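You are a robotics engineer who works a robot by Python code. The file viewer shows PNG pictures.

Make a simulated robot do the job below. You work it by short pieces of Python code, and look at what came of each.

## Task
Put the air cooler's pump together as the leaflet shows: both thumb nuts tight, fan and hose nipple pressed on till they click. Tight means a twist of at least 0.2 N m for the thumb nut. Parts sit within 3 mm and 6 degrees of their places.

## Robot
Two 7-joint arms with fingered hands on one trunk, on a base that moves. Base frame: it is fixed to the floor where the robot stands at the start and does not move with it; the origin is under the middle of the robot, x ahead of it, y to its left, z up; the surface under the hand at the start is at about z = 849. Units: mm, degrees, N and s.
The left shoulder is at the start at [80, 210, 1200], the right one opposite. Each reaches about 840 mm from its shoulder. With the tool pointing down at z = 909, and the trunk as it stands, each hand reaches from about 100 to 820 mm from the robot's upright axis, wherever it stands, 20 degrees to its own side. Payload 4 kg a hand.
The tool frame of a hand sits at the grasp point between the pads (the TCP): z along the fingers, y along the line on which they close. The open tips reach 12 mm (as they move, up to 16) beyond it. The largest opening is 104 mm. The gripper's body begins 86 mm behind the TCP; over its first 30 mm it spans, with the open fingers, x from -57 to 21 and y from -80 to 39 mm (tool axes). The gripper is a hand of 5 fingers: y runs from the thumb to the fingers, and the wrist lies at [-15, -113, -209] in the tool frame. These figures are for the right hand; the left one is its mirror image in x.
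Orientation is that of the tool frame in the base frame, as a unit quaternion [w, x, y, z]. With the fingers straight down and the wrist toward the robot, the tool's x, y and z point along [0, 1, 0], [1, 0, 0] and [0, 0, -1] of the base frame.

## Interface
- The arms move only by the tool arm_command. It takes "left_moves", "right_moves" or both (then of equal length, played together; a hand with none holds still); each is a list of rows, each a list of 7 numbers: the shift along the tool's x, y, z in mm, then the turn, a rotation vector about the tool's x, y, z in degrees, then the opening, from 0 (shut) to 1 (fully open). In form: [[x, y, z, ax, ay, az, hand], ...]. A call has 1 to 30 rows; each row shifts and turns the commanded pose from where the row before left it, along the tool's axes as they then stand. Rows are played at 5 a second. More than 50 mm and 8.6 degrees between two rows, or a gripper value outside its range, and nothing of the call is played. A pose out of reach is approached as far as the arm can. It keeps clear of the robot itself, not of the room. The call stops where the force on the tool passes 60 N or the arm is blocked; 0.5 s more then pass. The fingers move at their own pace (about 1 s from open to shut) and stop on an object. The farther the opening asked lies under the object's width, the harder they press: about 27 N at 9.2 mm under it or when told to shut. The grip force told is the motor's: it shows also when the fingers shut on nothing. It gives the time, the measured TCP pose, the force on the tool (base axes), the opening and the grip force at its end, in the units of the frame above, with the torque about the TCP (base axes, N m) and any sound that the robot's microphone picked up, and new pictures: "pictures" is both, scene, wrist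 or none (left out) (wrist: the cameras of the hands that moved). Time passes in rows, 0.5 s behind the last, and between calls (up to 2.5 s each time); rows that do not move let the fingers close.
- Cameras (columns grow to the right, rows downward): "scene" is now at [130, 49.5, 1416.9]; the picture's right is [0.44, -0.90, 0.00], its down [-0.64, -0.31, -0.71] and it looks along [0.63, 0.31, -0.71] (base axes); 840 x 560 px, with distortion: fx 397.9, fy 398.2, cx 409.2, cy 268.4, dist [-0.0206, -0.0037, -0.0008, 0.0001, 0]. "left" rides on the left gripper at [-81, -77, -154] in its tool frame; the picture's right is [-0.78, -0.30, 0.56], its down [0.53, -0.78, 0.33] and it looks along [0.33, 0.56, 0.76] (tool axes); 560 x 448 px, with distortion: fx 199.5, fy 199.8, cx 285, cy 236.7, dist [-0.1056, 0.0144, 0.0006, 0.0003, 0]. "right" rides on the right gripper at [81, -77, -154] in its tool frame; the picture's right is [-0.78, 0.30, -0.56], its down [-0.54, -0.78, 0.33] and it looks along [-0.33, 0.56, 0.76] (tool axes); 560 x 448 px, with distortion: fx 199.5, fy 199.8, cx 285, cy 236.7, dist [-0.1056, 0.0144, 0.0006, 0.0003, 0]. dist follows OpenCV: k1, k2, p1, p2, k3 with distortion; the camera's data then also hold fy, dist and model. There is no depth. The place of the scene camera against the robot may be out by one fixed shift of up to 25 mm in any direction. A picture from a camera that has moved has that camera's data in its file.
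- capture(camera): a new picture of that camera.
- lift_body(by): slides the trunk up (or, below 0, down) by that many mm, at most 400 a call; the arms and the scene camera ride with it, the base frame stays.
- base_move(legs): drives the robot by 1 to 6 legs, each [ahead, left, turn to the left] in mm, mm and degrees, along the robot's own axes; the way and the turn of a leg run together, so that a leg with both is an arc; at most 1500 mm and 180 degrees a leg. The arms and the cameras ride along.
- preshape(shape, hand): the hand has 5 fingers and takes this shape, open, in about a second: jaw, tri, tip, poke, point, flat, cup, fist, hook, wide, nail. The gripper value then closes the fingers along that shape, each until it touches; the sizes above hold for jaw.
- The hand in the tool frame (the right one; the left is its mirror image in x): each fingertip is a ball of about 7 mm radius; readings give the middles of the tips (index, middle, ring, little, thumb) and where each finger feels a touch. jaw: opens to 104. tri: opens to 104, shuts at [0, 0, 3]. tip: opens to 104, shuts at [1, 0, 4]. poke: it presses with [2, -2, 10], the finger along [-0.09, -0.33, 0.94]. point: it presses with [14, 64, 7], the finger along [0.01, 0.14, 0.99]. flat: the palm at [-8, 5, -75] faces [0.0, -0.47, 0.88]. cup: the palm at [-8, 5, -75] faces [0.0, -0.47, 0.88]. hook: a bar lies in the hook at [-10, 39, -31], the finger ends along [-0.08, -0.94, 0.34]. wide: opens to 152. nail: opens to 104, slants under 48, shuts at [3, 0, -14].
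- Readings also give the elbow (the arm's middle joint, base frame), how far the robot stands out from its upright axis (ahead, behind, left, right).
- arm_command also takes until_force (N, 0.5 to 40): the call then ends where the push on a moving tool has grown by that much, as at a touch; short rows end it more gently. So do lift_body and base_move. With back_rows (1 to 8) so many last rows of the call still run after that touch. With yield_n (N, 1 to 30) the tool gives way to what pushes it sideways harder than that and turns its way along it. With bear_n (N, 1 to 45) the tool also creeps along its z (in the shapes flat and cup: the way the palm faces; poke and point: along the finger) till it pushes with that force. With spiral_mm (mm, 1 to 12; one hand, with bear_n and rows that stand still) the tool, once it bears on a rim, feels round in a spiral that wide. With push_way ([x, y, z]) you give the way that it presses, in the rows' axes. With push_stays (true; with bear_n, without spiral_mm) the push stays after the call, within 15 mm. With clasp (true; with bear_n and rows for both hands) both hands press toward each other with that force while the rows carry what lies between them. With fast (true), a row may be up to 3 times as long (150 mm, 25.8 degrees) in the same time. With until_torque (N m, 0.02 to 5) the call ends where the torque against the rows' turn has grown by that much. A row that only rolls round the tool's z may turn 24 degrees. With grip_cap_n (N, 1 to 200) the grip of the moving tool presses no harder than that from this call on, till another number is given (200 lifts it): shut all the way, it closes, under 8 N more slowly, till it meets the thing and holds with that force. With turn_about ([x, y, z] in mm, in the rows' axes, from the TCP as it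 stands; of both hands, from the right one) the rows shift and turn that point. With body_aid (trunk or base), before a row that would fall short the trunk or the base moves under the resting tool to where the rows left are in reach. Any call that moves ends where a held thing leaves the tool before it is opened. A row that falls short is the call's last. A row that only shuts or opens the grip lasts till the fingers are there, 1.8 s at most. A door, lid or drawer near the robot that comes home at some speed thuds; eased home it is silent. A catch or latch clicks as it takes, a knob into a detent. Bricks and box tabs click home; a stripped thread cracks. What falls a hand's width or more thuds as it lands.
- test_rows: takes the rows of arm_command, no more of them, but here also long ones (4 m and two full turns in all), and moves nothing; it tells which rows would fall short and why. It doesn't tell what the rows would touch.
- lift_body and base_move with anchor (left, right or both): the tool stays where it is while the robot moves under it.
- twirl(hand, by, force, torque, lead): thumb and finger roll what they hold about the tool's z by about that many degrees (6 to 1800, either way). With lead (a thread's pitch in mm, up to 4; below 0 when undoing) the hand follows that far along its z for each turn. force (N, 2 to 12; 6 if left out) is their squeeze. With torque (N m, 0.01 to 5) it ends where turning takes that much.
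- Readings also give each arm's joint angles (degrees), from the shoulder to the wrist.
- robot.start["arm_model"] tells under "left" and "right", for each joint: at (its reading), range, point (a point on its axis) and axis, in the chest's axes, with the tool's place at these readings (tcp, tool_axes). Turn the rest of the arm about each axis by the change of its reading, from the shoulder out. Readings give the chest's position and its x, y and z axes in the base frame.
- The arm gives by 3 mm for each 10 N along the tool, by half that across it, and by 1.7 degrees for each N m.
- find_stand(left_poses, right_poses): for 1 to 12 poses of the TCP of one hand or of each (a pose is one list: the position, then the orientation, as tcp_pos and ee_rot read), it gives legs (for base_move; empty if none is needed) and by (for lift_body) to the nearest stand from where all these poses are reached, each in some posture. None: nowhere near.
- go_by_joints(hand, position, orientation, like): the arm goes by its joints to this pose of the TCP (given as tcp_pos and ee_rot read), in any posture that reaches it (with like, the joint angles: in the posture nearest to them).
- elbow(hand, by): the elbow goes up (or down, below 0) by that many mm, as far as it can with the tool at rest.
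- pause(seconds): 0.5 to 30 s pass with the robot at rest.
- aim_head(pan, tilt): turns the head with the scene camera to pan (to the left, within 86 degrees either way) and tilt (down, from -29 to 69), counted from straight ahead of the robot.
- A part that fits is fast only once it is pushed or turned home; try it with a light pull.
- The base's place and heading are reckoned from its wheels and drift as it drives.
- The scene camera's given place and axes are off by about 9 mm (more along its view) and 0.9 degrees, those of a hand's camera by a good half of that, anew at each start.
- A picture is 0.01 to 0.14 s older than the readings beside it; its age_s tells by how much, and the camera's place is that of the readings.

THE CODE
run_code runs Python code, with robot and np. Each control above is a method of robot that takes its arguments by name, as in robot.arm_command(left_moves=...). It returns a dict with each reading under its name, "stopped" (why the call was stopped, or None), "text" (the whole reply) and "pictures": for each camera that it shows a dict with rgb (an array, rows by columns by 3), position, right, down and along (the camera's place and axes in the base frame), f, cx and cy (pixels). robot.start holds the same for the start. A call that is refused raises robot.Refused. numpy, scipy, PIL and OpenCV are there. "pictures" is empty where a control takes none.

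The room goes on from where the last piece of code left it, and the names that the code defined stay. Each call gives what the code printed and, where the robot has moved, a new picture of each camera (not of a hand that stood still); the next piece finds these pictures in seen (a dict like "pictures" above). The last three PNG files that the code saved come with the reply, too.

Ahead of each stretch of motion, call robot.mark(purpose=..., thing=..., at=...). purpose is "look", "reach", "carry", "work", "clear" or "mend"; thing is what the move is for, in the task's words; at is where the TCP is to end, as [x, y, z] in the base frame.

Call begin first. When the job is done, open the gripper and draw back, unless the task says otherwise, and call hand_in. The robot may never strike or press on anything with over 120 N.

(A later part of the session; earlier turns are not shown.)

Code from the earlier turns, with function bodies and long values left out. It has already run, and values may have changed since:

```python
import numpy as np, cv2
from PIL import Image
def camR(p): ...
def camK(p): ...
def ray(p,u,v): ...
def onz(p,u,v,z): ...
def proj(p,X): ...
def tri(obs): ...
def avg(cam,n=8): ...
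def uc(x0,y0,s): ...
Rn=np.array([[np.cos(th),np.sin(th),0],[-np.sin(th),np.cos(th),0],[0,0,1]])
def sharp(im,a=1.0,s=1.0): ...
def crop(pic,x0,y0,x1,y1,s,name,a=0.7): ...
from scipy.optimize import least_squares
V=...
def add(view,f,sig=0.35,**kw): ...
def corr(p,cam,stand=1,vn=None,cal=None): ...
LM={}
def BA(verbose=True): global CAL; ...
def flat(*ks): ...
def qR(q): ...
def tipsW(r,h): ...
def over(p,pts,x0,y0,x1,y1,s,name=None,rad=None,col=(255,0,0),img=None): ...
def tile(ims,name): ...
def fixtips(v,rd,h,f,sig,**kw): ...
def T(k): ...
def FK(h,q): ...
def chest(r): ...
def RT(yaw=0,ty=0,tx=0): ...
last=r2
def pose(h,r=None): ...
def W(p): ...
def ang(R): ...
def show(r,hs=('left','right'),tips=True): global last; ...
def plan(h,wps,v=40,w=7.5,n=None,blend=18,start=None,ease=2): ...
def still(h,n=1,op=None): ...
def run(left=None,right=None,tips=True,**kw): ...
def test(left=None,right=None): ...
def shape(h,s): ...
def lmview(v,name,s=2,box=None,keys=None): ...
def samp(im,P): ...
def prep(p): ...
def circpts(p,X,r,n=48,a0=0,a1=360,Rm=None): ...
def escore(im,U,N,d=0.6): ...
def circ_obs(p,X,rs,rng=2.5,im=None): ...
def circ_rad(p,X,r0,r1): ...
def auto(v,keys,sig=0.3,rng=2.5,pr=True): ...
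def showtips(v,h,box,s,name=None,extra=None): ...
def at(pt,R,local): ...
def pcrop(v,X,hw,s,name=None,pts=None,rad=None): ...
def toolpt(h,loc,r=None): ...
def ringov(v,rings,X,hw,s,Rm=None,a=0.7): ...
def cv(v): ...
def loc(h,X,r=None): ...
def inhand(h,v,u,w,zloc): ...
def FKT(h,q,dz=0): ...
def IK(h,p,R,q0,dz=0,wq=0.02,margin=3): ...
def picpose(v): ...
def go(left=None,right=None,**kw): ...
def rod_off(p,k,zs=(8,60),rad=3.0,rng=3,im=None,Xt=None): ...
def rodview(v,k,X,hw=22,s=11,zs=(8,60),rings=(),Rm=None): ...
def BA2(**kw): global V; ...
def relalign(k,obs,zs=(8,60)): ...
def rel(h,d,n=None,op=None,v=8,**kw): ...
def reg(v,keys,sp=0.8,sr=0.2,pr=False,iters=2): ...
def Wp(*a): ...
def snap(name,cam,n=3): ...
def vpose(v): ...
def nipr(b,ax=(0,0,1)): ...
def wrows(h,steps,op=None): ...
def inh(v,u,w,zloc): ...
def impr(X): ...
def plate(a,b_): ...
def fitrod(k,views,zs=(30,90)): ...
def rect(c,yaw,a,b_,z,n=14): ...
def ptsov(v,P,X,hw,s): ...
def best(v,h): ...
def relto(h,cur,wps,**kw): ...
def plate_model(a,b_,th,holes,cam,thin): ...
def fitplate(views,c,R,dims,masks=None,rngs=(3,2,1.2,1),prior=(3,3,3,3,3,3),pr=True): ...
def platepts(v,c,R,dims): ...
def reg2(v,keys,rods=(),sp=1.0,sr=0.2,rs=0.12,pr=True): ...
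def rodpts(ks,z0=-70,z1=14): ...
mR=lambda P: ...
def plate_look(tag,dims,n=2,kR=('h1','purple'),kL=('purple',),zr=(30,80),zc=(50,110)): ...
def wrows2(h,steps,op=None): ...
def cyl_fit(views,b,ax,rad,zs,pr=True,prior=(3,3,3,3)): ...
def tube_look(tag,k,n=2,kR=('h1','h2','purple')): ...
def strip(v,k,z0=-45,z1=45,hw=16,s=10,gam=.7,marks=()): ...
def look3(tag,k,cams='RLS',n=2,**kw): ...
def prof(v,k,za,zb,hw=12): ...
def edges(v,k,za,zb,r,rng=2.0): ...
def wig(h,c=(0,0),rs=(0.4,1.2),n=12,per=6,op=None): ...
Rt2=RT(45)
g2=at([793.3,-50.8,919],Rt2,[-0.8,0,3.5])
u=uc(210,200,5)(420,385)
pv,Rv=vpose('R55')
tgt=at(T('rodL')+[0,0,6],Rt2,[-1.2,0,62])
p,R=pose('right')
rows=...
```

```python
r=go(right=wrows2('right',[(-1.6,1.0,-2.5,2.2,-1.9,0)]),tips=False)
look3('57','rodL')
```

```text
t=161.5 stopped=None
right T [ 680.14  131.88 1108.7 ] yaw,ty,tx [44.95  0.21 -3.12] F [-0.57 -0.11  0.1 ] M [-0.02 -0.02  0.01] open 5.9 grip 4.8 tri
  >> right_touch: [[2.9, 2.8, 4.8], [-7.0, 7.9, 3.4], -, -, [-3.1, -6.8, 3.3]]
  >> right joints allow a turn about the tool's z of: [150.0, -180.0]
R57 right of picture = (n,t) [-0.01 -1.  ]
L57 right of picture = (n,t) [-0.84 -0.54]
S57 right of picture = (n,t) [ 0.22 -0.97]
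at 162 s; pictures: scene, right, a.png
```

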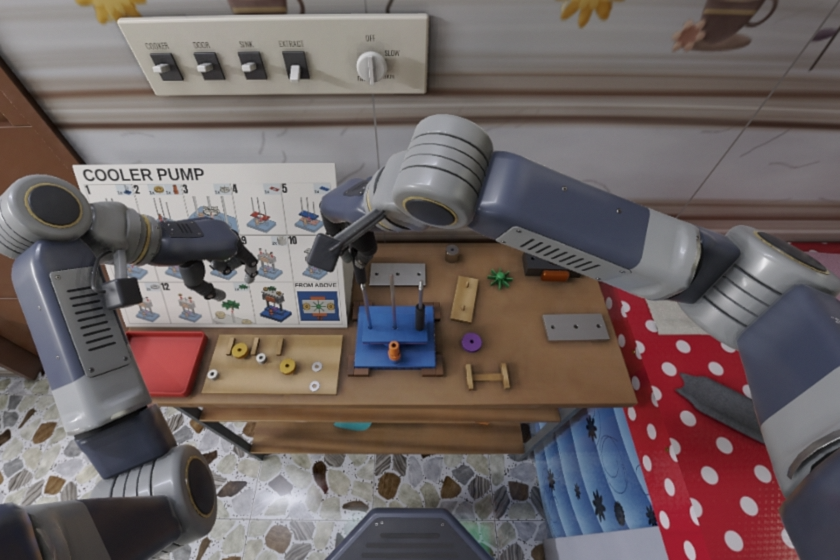

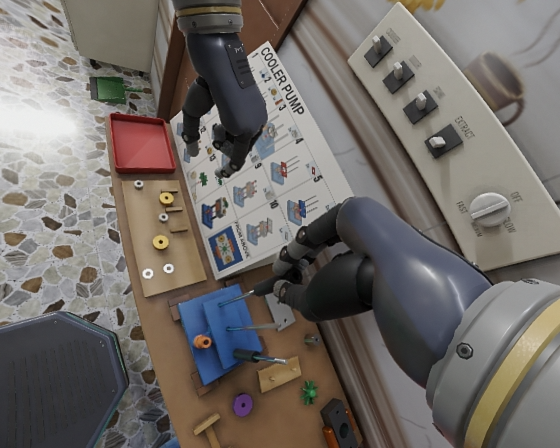

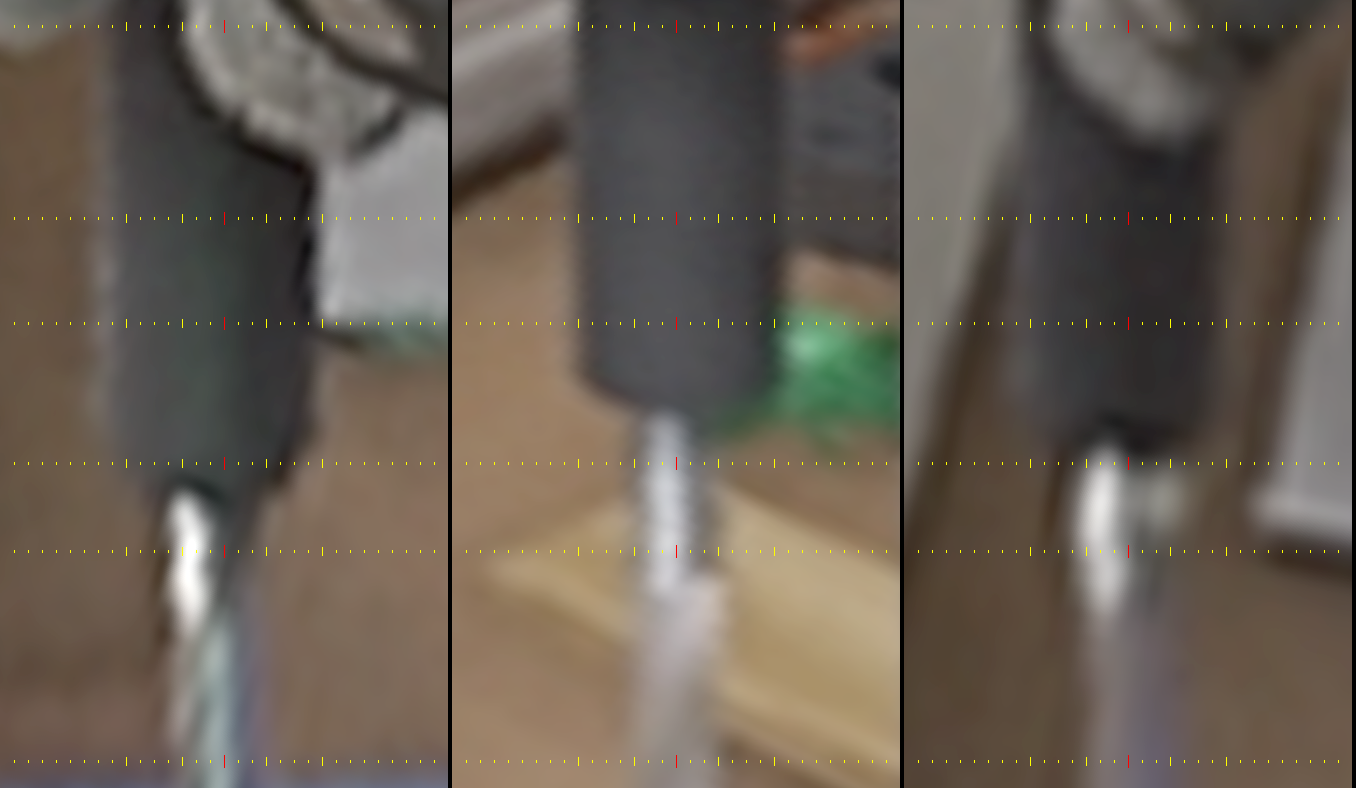

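```python
def down(h,zgoal,first=(0,0),uf=3.5,soft=3,step=5.0):
    z=pose(h)[0][2]; D=z-zgoal; st=[(first[0],first[1],-0.5)] if np.any(first) else []; D-=0.5*len(st)
    for s in [2,3,4][:soft]:
        if D>s: st.append((0,0,-s)); D-=s
    n=int(np.ceil(D/step)); st+=[(0,0,-D/n)]*n
    return go(**{h:wrows(h,st)},until_force=uf,tips=False)
r=down('right',995,(0.55,-0.65))
if r['stopped']:
    z0=pose('right')[0][2]; r=go(right=wig('right',rs=(0.5,1.1),n=8),bear_n=2,tips=False); print('sank',z0-pose('right')[0][2])
look3('58','rodL',z0=-65,z1=25)
```

```text
t=166.9 stopped=None
right T [680.32 132.35 992.2 ] yaw,ty,tx [44.95  0.16 -2.9 ] F [-0.41 -0.81  0.9 ] M [ 0.02 -0.01 -0.02] open 7.0 grip 4.8 tri
  >> right_touch: [[3.4, 1.3, 3.0], [-7.1, 6.6, 3.9], -, -, [-3.1, -7.5, 1.9]]
  >> right joints allow a turn about the tool's z of: [160.0, -170.0]
R58 right of picture = (n,t) [-0.01 -1.  ]
L58 right of picture = (n,t) [-0.84 -0.54]
S58 right of picture = (n,t) [ 0.22 -0.97]
at 167 s; pictures: scene, right, a.png
```

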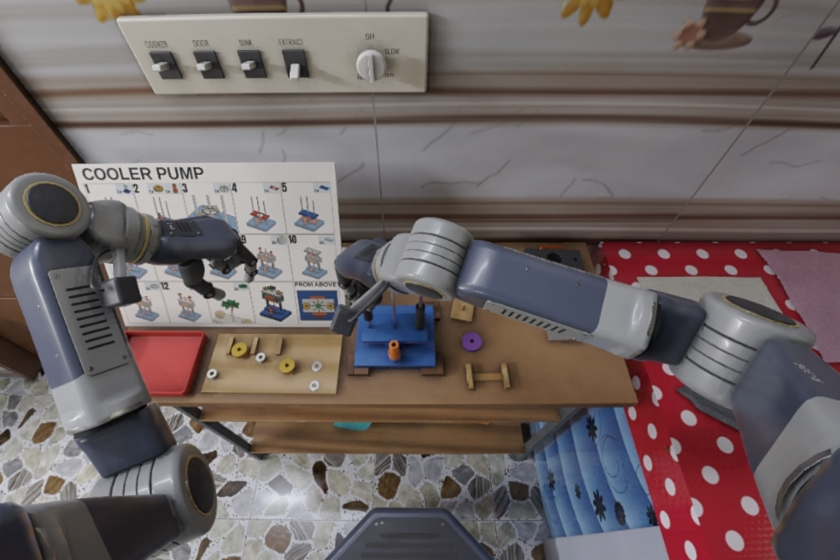

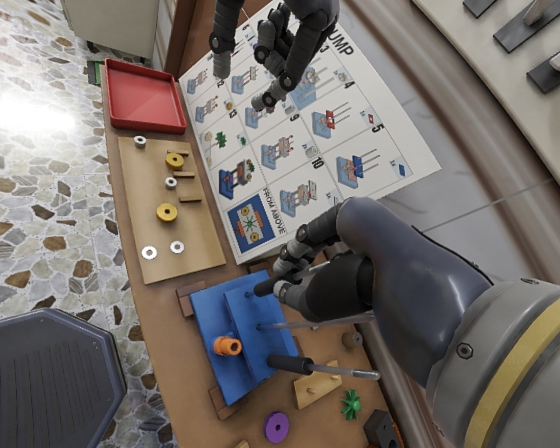

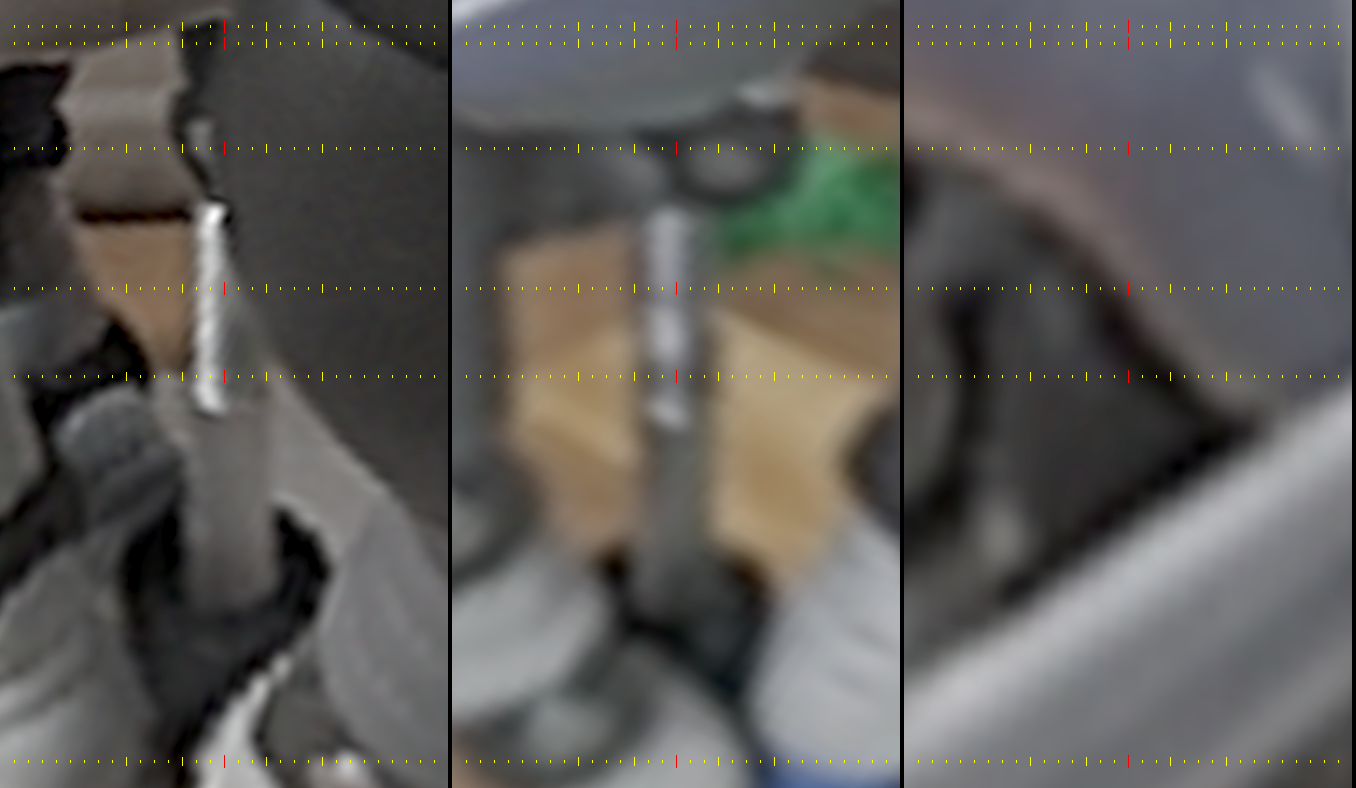

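```python
robot.mark(purpose='clear',thing='black tube on the left stud',at=W([681,132,1085]))
r=go(right=wrows('right',[(0,0,0)],28),tips=False)
Rp=RT(45); gp=at([675.5,-50.9,850.5],Rp,[1.8,0,-6.5]); print(gp)
robot.mark(purpose='reach',thing='purple disc',at=W(gp))
p,R=pose('right')
rows=plan('right',[([681,132,1060],R,28),([680,128,1095],R,28),([678,30,1090],Rp,40),([676,-45,1040],Rp,60),([gp[0],gp[1],925],Rp,90)],v=38,blend=14)
print(len(rows)); r=go(right=rows,tips=False)
r=shape('right','nail')
snap('R59','right',2)
reg('R59',['h1','h2','h3','purple','w1'])
print(vpose('R59')[0]-pose('right')[0])
tile([ringov('R59',[(LM['purple'],17.5),(LM['purple']-[0,0,10.2],17.5),(LM['purple'],3.5)],LM['purple'],36,12)],'a.png')
```

```text
t=168.5 stopped=None
right T [680.55 132.69 992.2 ] yaw,ty,tx [44.95  0.16 -2.9 ] F [ 0.04 -0.76  0.4 ] M [-0.02  0.03 -0.01] open 27.4 grip 0.0 tri
  >> left_mean force: [0.05, 0.02, 0.07]
  >> right_mean force: [-0.06, -0.18, 0.11]
  >> right joints allow a turn about the tool's z of: [160.0, -170.0]
[676.77 -52.17 844.  ]
13
t=171.6 stopped=None
right T [676.28 -54.2  927.  ] yaw,ty,tx [44.95 -0.04 -0.36] F [-0.12 -0.6   0.2 ] M [-0.03  0.01 -0.02] open 92.9 grip 0.0 tri
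  >> right joints allow a turn about the tool's z of: [120.0, -170.0]
t=172.5 stopped=None
right T [676.18 -54.48 927.5 ] yaw,ty,tx [44.84 -0.17 -0.27] F [ 0.81 -0.41 -0.2 ] M [0.02 0.02 0.  ] open 93.3 grip 0.0 nail
  tips [[-0.3, 53.6, 3.6], [-8.8, -3.6, -43.2], [-24.7, -6.1, -55.9], [-35.3, -8.7, -61.5], [-0.1, -58.5, 0.9]] q [62.0, 46.3, -101.9, 96.3, 48.0, -48.5, -5.1] elb [ 385.05 -350.95 1147.8 ]
R59 reg [-0.59 -0.15  1.52  0.12  0.21  0.02] med 0.35 []
[-1.02  0.46  0.32]
crop 217 249 12
at 173 s; pictures: scene, right, a.png
```

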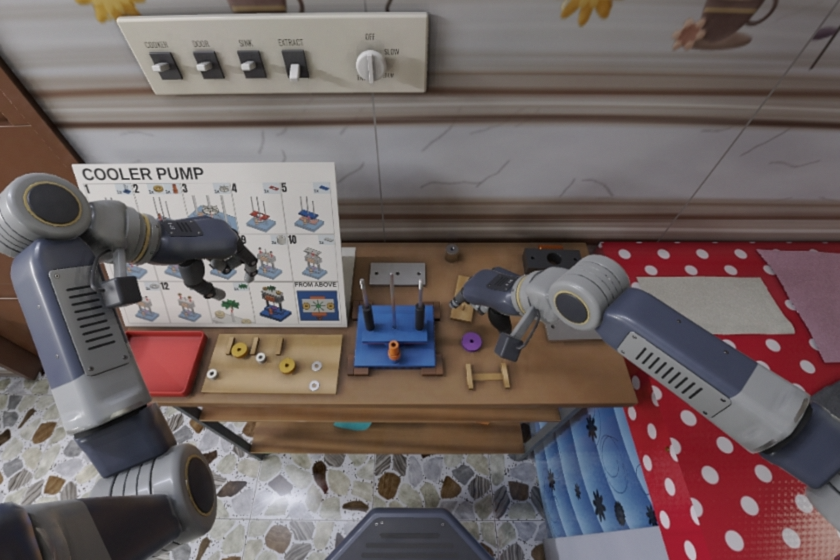

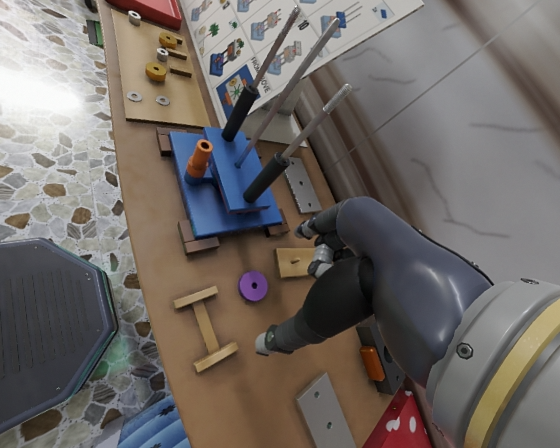

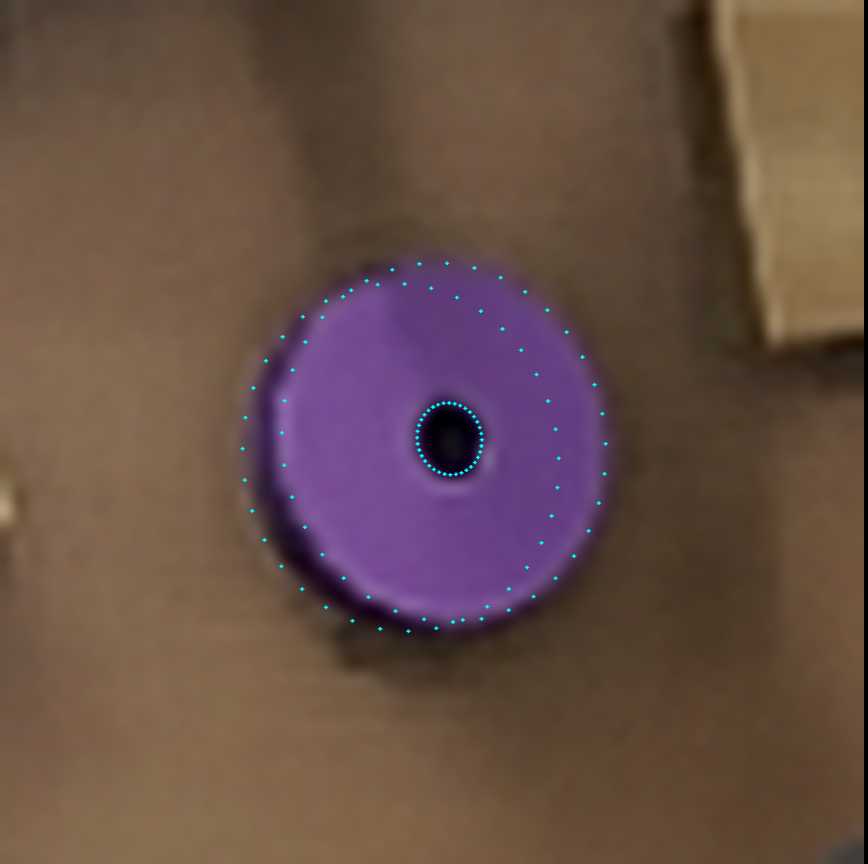

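```python
print(list(V.keys()))
sc=[]
for v in V:
    try:
        p=cv(v); X=LM['purple']; u=proj(p,X)[0]; d=X-p['position']; H,Wd=p['rgb'].shape[:2]
        if (d@np.array(p['along']))>0 and 20<u[0]<Wd-20 and 20<u[1]<H-20:
            sc.append((np.linalg.norm(proj(p,X-[0,0,10])[0]-u),v))
    except Exception as e: pass
sc.sort(reverse=True); print(sc[:8])
tile([ringov(v,[(LM['purple'],18.2),(LM['purple']-[0,0,10.2],18.2)],LM['purple'],30,8) for s_,v in sc[:3]],'a.png')
# leaflet
A,B,C=LM['lfBR'],LM['lfTR'],LM['lfTL']
def leaf(v,u0=0,u1=1,w0=0,w1=1,s=3):
    p=cv(v); eu=(B-C); ew=(A-B); Lu,Lw=np.linalg.norm(eu),np.linalg.norm(ew)
    us=np.linspace(u0,u1,int(Lu*(u1-u0)*s)); ws=np.linspace(w0,w1,int(Lw*(w1-w0)*s))
    P=C+us[None,:,None]*eu+ws[:,None,None]*ew; U=proj(p,P.reshape(-1,3)).reshape(len(ws),len(us),2).astype(np.float32)
    return cv2.remap(sharp(p['rgb'],.7),U[...,0],U[...,1],cv2.INTER_CUBIC)
sc=[]
for v in V:
    try:
        p=cv(v); X=C+0.1*(B-C)+0.56*(A-B); u=proj(p,X)[0]; d=X-p['position']; H,Wd=p['rgb'].shape[:2]
        if (d@np.array(p['along']))/np.linalg.norm(d)>0.5 and 20<u[0]<Wd-20 and 20<u[1]<H-20:
            J=np.array([proj(p,X+e/np.linalg.norm(e))[0]-u for e in (B-C,A-B)]); sc.append((round(abs(np.linalg.det(J))**.5,2),v))
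    except Exception as e: pass
sc.sort(reverse=True); print(sc[:12])
```

```text
['S0', 'R0', 'L0', 'S1a', 'S1', 'R1', 'L1', 'L2', 'R2', 'S2', 'L3', 'S3', 'R3', 'L4', 'S4', 'R4', 'L5', 'R5', 'L6', 'L7', 'R7', 'S7', 'L8', 'R8', 'S8', 'L9', 'S9', 'R9', 'L10', 'R10', 'S10', 'L11', 'R11', 'L12', 'R12', 'L13', 'R13', 'S13', 'L14', 'L15', 'L16', 'R16', 'S16', 'L17', 'R17', 'L18', 'R18', 'L19', 'R19', 'S19', 'R20', 'R21', 'R22', 'R23', 'L23', 'S23', 'R24', 'L24', 'R25', 'L25', 'R26', 'L26', 'S26', 'R27', 'R28', 'R29', 'L29', 'R30', 'L30', 'S30', 'R31', 'L31', 'S31', 'R32', 'L32', 'S32', 'R33', 'L33', 'S33', 'R34', 'L34', 'S34', 'R35', 'R36', 'R37', 'R38', 'L38', 'R39', 'L39', 'S39', 'R40', 'L40', 'S40', 'R41', 'L41', 'S41', 'R42', 'L42', 'S42', 'R43', 'L43', 'S43', 'R44', 'R45', 'L45', 'R46', 'L46', 'S46', 'R47', 'L47', 'S47', 'R48', 'L48', 'S48', 'R49', 'L49', 'S49', 'R50', 'L50', 'S50', 'R51', 'L51', 'S51', 'R52', 'L52', 'S52', 'R53', 'L53', 'S53', 'R54', 'L54', 'S54', 'R55', 'S55', 'L55', 'R56', 'L56', 'S56', 'R57', 'L57', 'S57', 'R58', 'L58', 'S58', 'R59']
[(np.float64(9.03640024851247), 'R36'), (np.float64(8.902715072678877), 'R35'), (np.float64(7.773606252435613), 'R37'), (np.float64(7.39412279117579), 'R21'), (np.float64(7.146435873451841), 'R20'), (np.float64(7.099084291476452), 'R34'), (np.float64(6.287886411126835), 'R27'), (np.float64(6.211968067800467), 'R28')]
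crop 98 85 8
crop 101 86 8
crop 100 101 8
[(np.float64(0.72), 'L2'), (np.float64(0.68), 'S8'), (np.float64(0.68), 'S7'), (np.float64(0.68), 'S4'), (np.float64(0.68), 'S3'), (np.float64(0.68), 'S2'), (np.float64(0.68), 'S1'), (np.float64(0.56), 'L6'), (np.float64(0.56), 'L5'), (np.float64(0.55), 'S9'), (np.float64(0.55), 'S58'), (np.float64(0.55), 'S57')]
at 173 s; pictures: a.png
```

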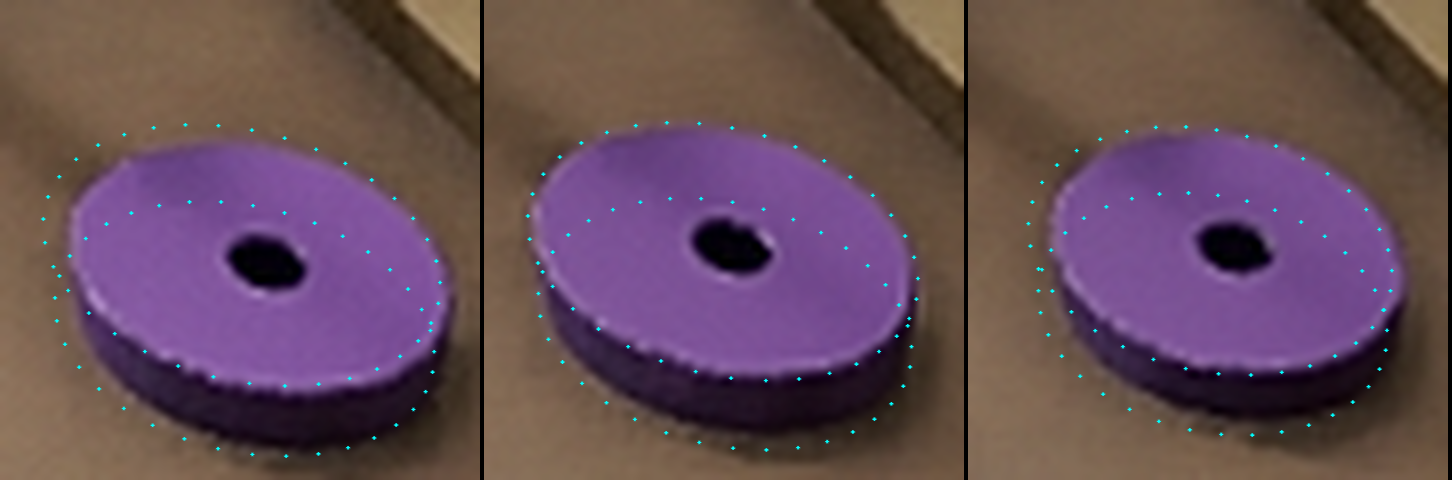

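```python
sc=[]
for (uu,ww) in ((.1,.56),(.3,.56),(.5,.56),(.7,.56),(.9,.56),(.1,.85),(.3,.85),(.5,.85),(.7,.85),(.9,.85)):
  b_=[]
  for v in V:
    p=cv(v); X=C+uu*(B-C)+ww*(A-B); u=proj(p,X)[0]; d=X-p['position']; H,Wd=p['rgb'].shape[:2]
    if (d@np.array(p['along']))/np.linalg.norm(d)>0.5 and 20<u[0]<Wd-20 and 20<u[1]<H-20:
        J=np.array([proj(p,X+e/np.linalg.norm(e))[0]-u for e in (B-C,A-B)]); b_.append((round(float(abs(np.linalg.det(J))**.5),2),v))
  b_.sort(reverse=True); print(uu,ww,b_[:5])
Image.fromarray(leaf('S2',0,1,.35,1,4)).save('a.png'); Image.fromarray(leaf('L2',0,1,.35,1,4)).save('b.png')
```

```text
0.1 0.56 [(0.72, 'L2'), (0.68, 'S8'), (0.68, 'S7'), (0.68, 'S4'), (0.68, 'S3')]
0.3 0.56 [(1.03, 'L3'), (0.81, 'L6'), (0.81, 'L5'), (0.76, 'L4'), (0.76, 'L2')]
0.5 0.56 [(1.31, 'L6'), (1.3, 'L5'), (1.17, 'L4'), (1.14, 'L7'), (0.95, 'L3')]
0.7 0.56 [(1.96, 'L4'), (1.87, 'L7'), (1.02, 'R33'), (0.98, 'L15'), (0.98, 'L14')]
0.9 0.56 [(0.96, 'R33'), (0.82, 'L9'), (0.81, 'R45'), (0.81, 'R43'), (0.81, 'L8')]
0.1 0.85 [(0.95, 'L3'), (0.66, 'L2'), (0.63, 'S1'), (0.62, 'S8'), (0.62, 'S7')]
0.3 0.85 [(0.92, 'L3'), (0.7, 'L2'), (0.64, 'L6'), (0.64, 'L5'), (0.63, 'S8')]
0.5 0.85 [(1.21, 'L14'), (1.2, 'L15'), (0.99, 'L13'), (0.96, 'L6'), (0.95, 'L5')]
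0.7 0.85 [(1.51, 'L6'), (1.48, 'L5'), (1.27, 'L4'), (1.22, 'L7'), (0.98, 'L15')]
0.9 0.85 [(1.95, 'L4'), (1.83, 'L7'), (1.07, 'R30'), (1.0, 'L18'), (0.99, 'L17')]
at 173 s; pictures: a.png, b.png
```

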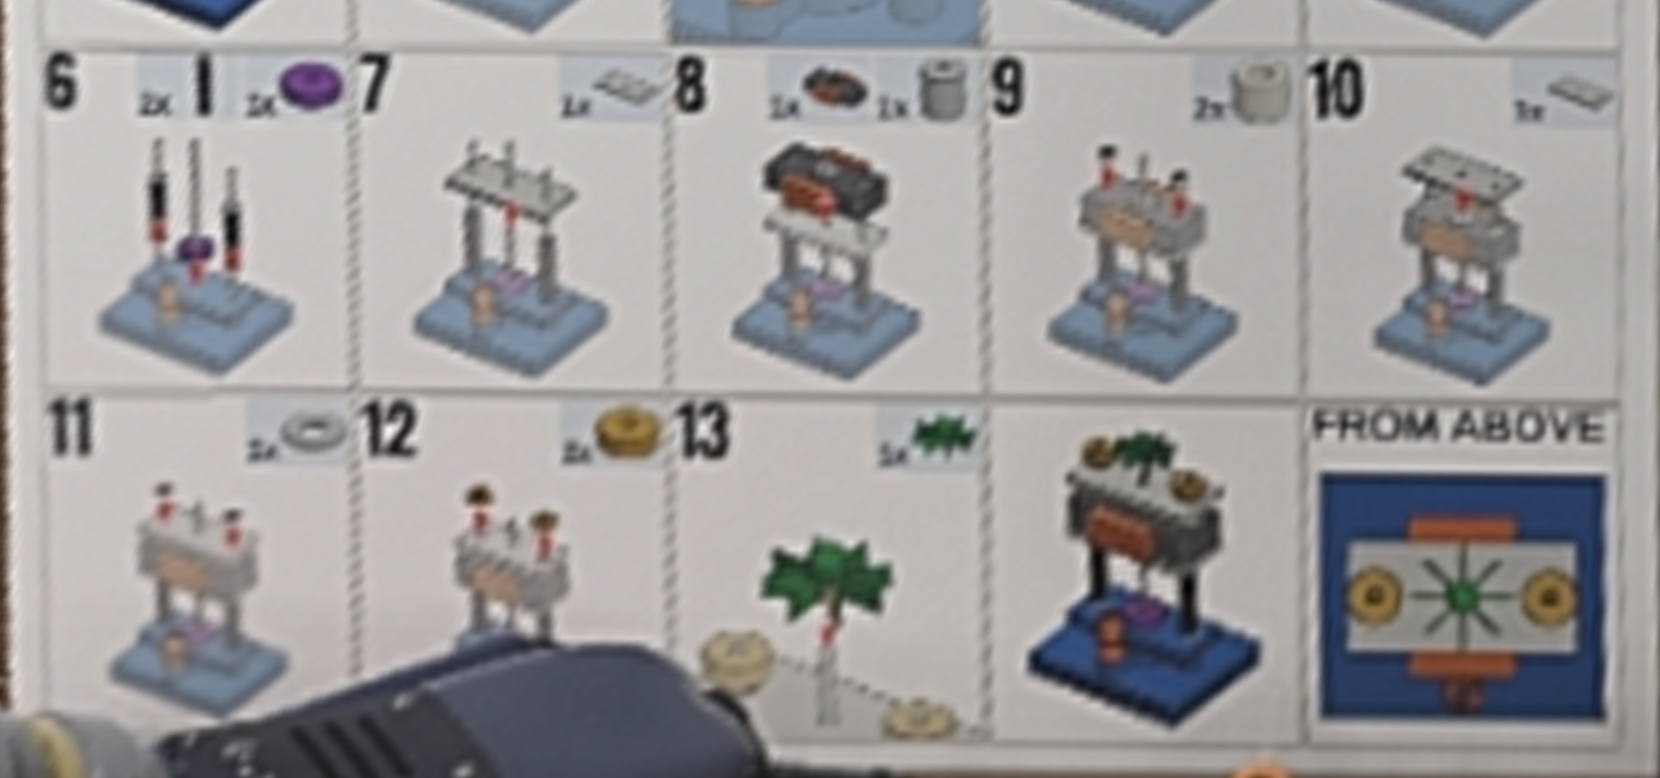

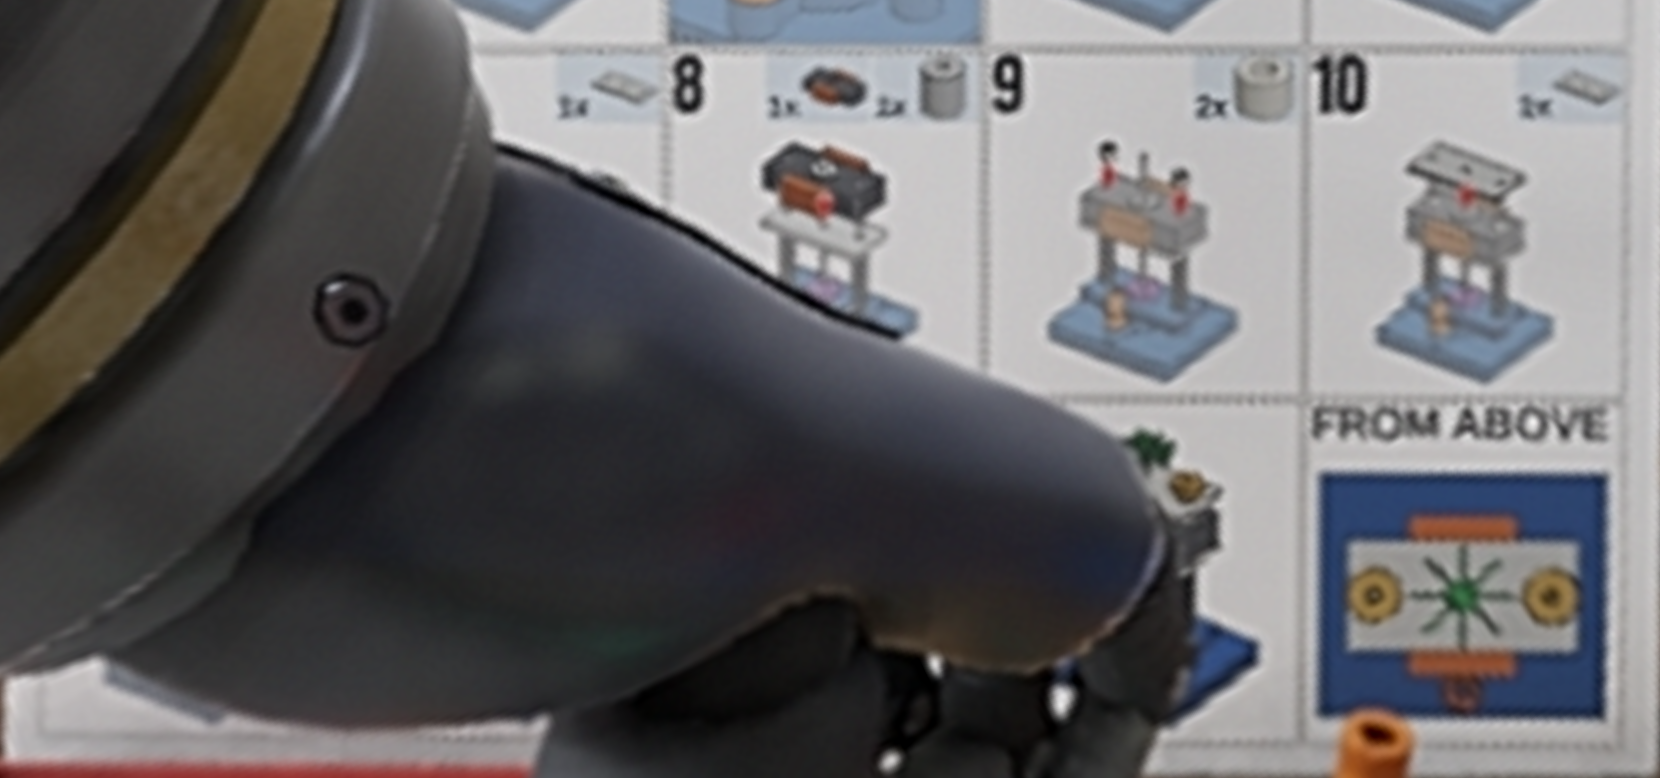

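```python
cur=best('R59','right')
rows=relto('right',cur,[([gp[0],gp[1],885],Rp,45),([gp[0],gp[1],864],Rp,45)],v=16)
print(len(rows)); r=go(right=rows)
snap('R60','right',2); reg('R60',['h1','h2','h3','purple','g1','g2'])
pv,Rv=vpose('R60'); print(pv,Rv.T@(T('purple')-pv))
tips=np.array(r['right_fingertips']); mid=(tips[0]+tips[4])/2; print(mid)
Image.fromarray(crop(V['R60'][0],210,200,370,360,5,None)).save('a.png')
```

```text
6
t=176.7 stopped=None
right T [678.68 -52.64 863.  ] yaw,ty,tx [45.31  0.2   0.16] F [ 0.76  0.04 -0.1 ] M [-0.03  0.02 -0.01] open 42.1 grip 0.0 nail
  tips [[0.7, 27.7, -13.8], [-9.2, -4.4, -49.3], [-24.5, -6.9, -56.6], [-35.7, -7.4, -62.8], [1.1, -27.5, -13.7]] q [59.9, 42.1, -105.2, 85.0, 48.6, -39.6, -10.8] elb [ 383.41 -337.32 1129.7 ]
  >> right joints allow a turn about the tool's z of: [190.0, -160.0]
R60 reg [-0.88  1.53  0.56  0.04  0.05 -0.13] med 0.20 []
[677.53 -51.69 863.54] [ 1.98 -0.86  2.84]
[  0.9    0.1  -13.75]
at 177 s; pictures: scene, right, a.png
```

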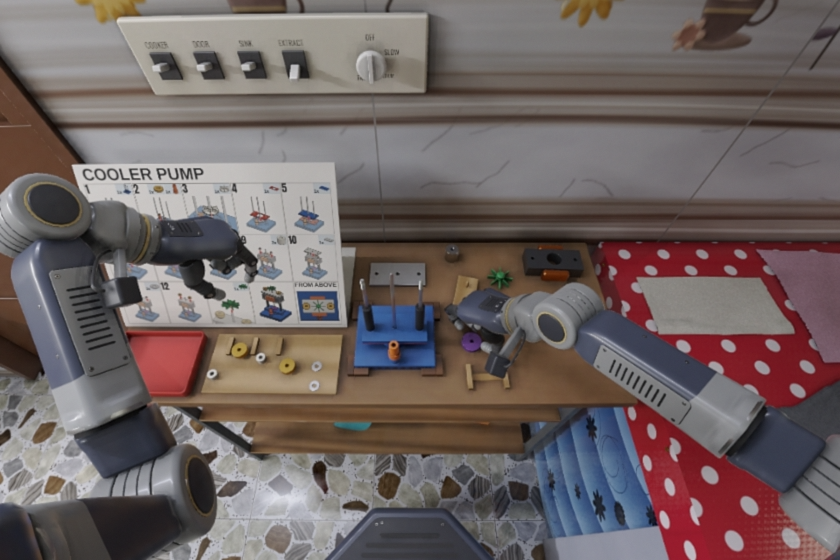

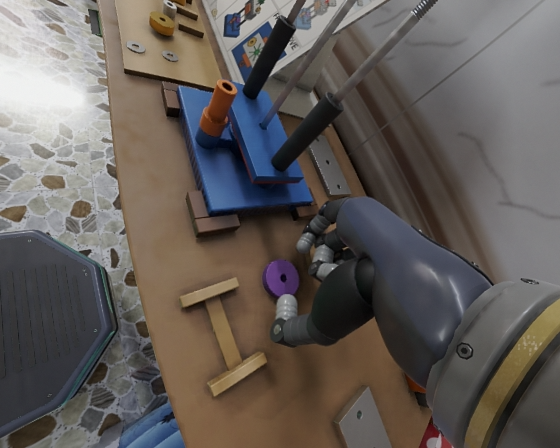

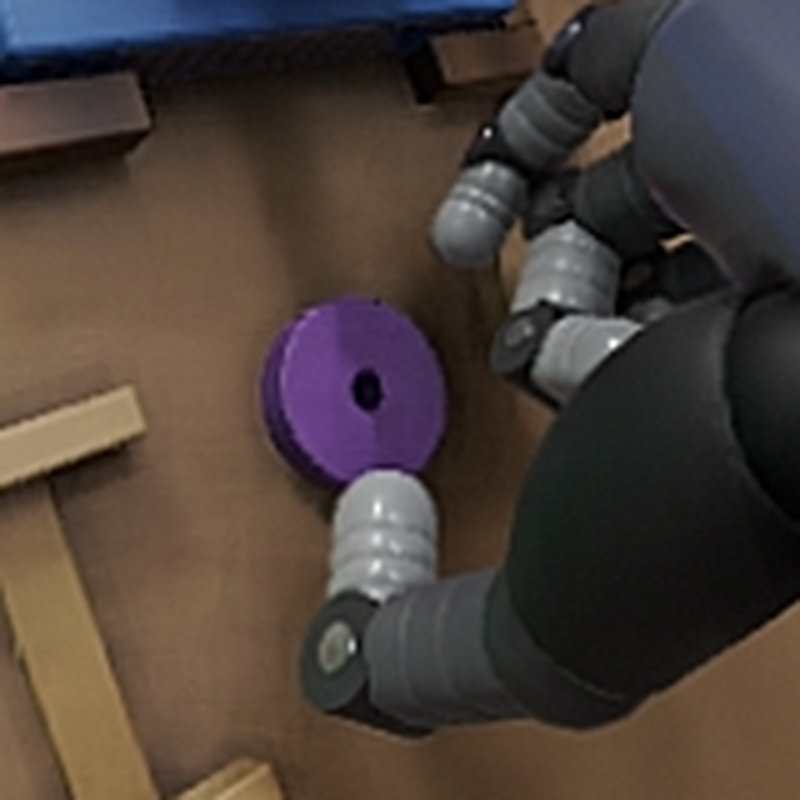

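```python
d=Rv@np.array([0.6,-0.9,0]); dz=pv[2]-848.5
r=go(right=wrows('right',[(d[0],d[1],-dz*.4),(0,0,-dz*.4),(0,0,-dz*.2)]),tips=False)
r=run(right=still('right',4),bear_n=3,tips=False)
r=run(right=still('right',1,0),bear_n=3,grip_cap_n=6)
r=go(right=wrows('right',[(0,0,5),(0,0,8),(0,0,8)]))
snap('R61','right',2)
Image.fromarray(crop(V['R61'][0],230,220,350,340,7,None)).save('a.png')
```

```text
t=177.8 stopped=None
right T [678.25 -52.37 847.1 ] yaw,ty,tx [45.31  0.2   0.16] F [-0.08 -0.5   0.8 ] M [0.02 0.02 0.  ] open 45.1 grip 0.1 nail
  >> right joints allow a turn about the tool's z of: [190.0, -150.0]
t=178.8 stopped=None
right T [676.87 -52.93 844.5 ] yaw,ty,tx [45.31  0.09  0.14] F [ 0.67 -0.78  1.7 ] M [-0.02  0.02  0.01] open 45.1 grip 0.0 nail
  >> left_mean force: [0.01, 0.2, 0.42]
  >> right_mean force: [0.18, 0.29, 0.36]
  >> right_touch: [[5.3, 26.6, -7.3], -, -, -, [-1.9, -25.8, -8.1]]
  >> right joints allow a turn about the tool's z of: [190.0, -150.0]
t=180.1 stopped=None
right T [678.03 -50.37 841.7 ] yaw,ty,tx [45.31  0.2   0.16] F [0.49 0.46 3.1 ] M [ 0.    0.01 -0.03] open 31.4 grip 6.0 nail
  tips [[1.9, 21.9, -13.7], [-9.2, -4.3, -51.6], [-25.3, -7.3, -59.3], [-36.2, -7.2, -65.7], [2.3, -23.8, -15.3]] q [59.3, 40.6, -105.9, 81.4, 49.1, -36.6, -12.9] elb [ 382.95 -329.68 1125.7 ]
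  >> right_touch: [[2.1, 16.2, -10.1], -, -, -, [3.1, -19.2, -14.1]]
  >> right joints allow a turn about the tool's z of: [190.0, -150.0]
t=181.2 stopped=None
right T [678.22 -53.01 864.  ] yaw,ty,tx [45.31  0.09  0.14] F [0.14 0.37 0.8 ] M [ 0.02 -0.02  0.  ] open 30.7 grip 5.7 nail
  tips [[1.9, 21.9, -13.7], [-8.2, -2.5, -58.9], [-25.0, -4.7, -64.9], [-37.1, -4.5, -70.6], [2.3, -23.8, -15.3]] q [60.3, 41.9, -105.1, 85.3, 48.4, -39.9, -10.9] elb [ 382.87 -336.48 1129.9 ]
  >> right_touch: [[0.6, 16.8, -11.5], -, -, -, [3.3, -17.9, -14.6]]
  >> right joints allow a turn about the tool's z of: [190.0, -160.0]
at 181 s; pictures: scene, right, a.png
```

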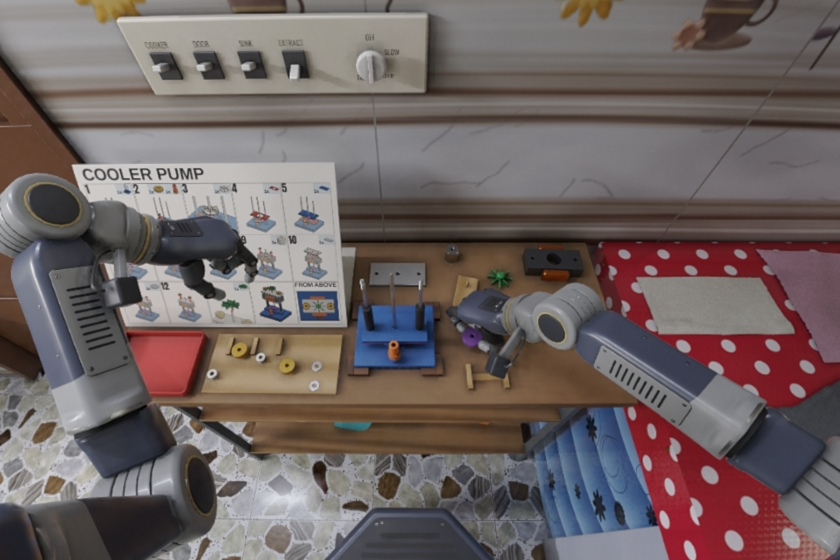

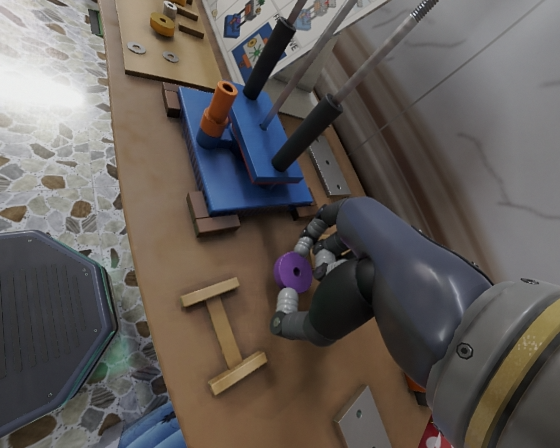

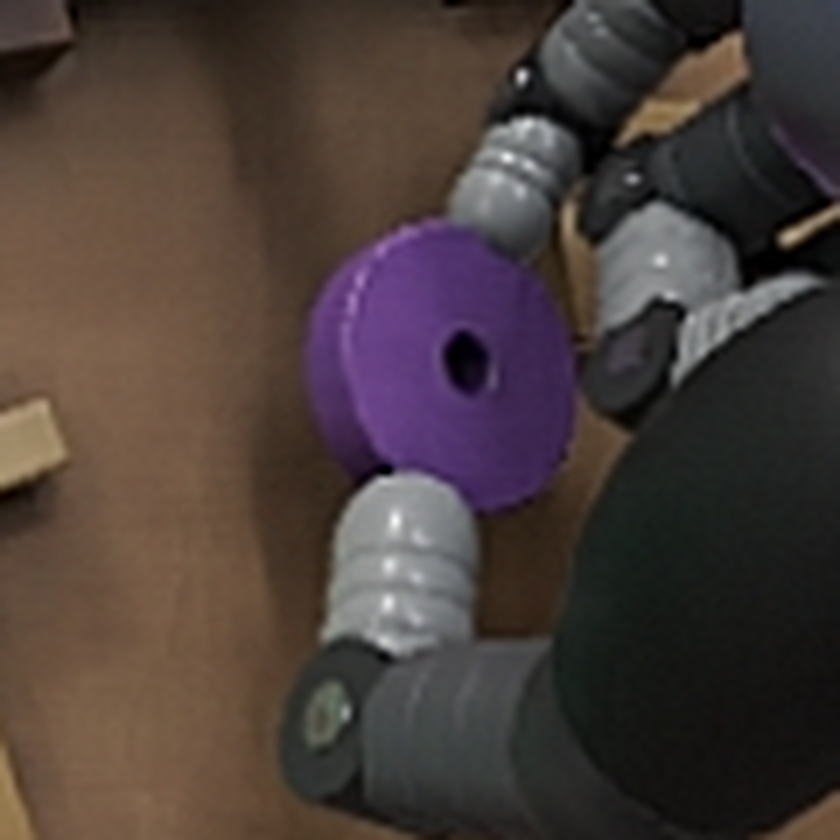

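```python
def disc_model(c,a,ro,th,rh,cam,n=48):
    a=a/np.linalg.norm(a); e1=np.cross([0,1.,0],a); e1/=np.linalg.norm(e1); e2=np.cross(a,e1); an=np.linspace(0,2*np.pi,n,endpoint=False)
    E=np.outer(np.cos(an),e1)+np.outer(np.sin(an),e2); Tn=np.cross(a,E); near=E@(cam-c)>ro+0.12*np.linalg.norm(cam-c)
    P=[c+ro*E,(c+ro*E-th*a)]; TT=[Tn,Tn]; ok=[np.ones(n,bool),near]
    if rh: P.append(c+rh*E[::3]); TT.append(Tn[::3]); ok.append(np.ones(len(E[::3]),bool))
    return np.vstack(P),np.vstack(TT),np.concatenate(ok)
def fitdisc(views,c,a,ro,th,rh,mask=None,rngs=(3,2,1.5,1,1),prior=(3,3,3,8,8),thr=10,pr=True):
    c0=np.array(c,float); a0=np.array(a,float); x=np.zeros(5); ps={v:cv(v) for v in views}; ims={v:prep(ps[v]) for v in views}
    def g(x): a=a0+[np.radians(x[3]),np.radians(x[4]),0]; return c0+x[:3],a/np.linalg.norm(a)
    for rng in rngs:
        c,a=g(x); data=[]
        for v in views:
            p=ps[v]; cam=Rn@p['position']; P,Tn,ok=disc_model(c,a,ro,th,rh,cam)
            U=proj(p,P@Rn); t_=proj(p,(P+.05*Tn)@Rn)-U; t_/=np.linalg.norm(t_,axis=1)[:,None]; N=np.c_[t_[:,1],-t_[:,0]]
            gg=np.arange(-rng,rng+.01,.1); Q=U[None]+gg[:,None,None]*N[None]
            G=np.linalg.norm(samp(ims[v],(Q+.6*N+.5)*4-.5)-samp(ims[v],(Q-.6*N+.5)*4-.5),axis=-1); i=G.argmax(0)
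            ok=ok&(G.max(0)>thr)&(i>0)&(i<len(gg)-1)
            if mask: ok&=mask(v,P)
            data.append((p,cam,ok,U+gg[i][:,None]*N,N))
        def f(x):
            c,a=g(x); return np.concatenate([((proj(p,disc_model(c,a,ro,th,rh,cam)[0]@Rn)-U)*N).sum(1)[ok]/.3 for p,cam,ok,U,N in data]+[x/np.array(prior)])
        s=least_squares(f,x,loss='cauchy'); x=s.x
    c,a=g(x)
    if pr: print('disc top',c,'lean n,t',np.degrees(np.arcsin(a[:2])),[int(d[2].sum()) for d in data],'med %.2f'%np.median(np.abs(s.fun)*.3))
    return c,a
def discpts(v,c,a,ro,th,rh):
    P,_,ok=disc_model(c,a,ro,th,rh,Rn@cv(v)['position']); return P[ok]@Rn
def fmask(h,r=None,rad=8.5,which=(0,4)):
    """drop points hidden by the finger tips (and the last links)"""
    r=r or last; p,R=pose(h,r); tips=np.array(r[h+'_fingertips']); C=[]
    for i in which:
        sg=np.sign(tips[i][1])
        for s in (0,8,16,24): C.append(p+R@(tips[i]+s*np.array([0,sg*(.85 if r[h+'_shape']=='nail' else .5),-(.5 if r[h+'_shape']=='nail' else .85)])))
    C=np.array(C)
    def m(v,P):
        cam=Rn@cv(v)['position']; D=P-cam; L=np.linalg.norm(D,axis=1); D=D/L[:,None]; s=(C-cam)@D.T
        d=np.sqrt(np.maximum(((C-cam)**2).sum(1)[:,None]-s**2,0)); return ~((d<rad)&(s<L[None]+5)).any(0)
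    return m
reg('R61',['h2','h3','g1','g2','w1'])
pv,Rv=vpose('R61'); m=fmask('right')
c,a=fitdisc(['R61'],pv+Rv@[2,-1,-17],Rv@[-.15,0.1,-1],18,8,3.5,m,prior=(3,3,3,15,15))
dl,da=Rv.T@(c-pv),Rv.T@a; print(dl,da,np.degrees(np.arccos(-da[2])))
tile([ptsov('R61',discpts('R61',c,a,18,8,3.5),Wp(*c),32,13)],'a.png')
```

```text
R61 reg [ 0.08 -1.52  0.88  0.21  0.09  0.13] med 0.26 []
disc top [676.57 -50.12 880.22] lean n,t [1.14 0.05] [65] med 0.12
[  1.74   1.55 -15.93] [-0.01  0.02 -1.  ] 0.9634542103912344
R61 crop 264 239 13
at 181 s; pictures: a.png
```

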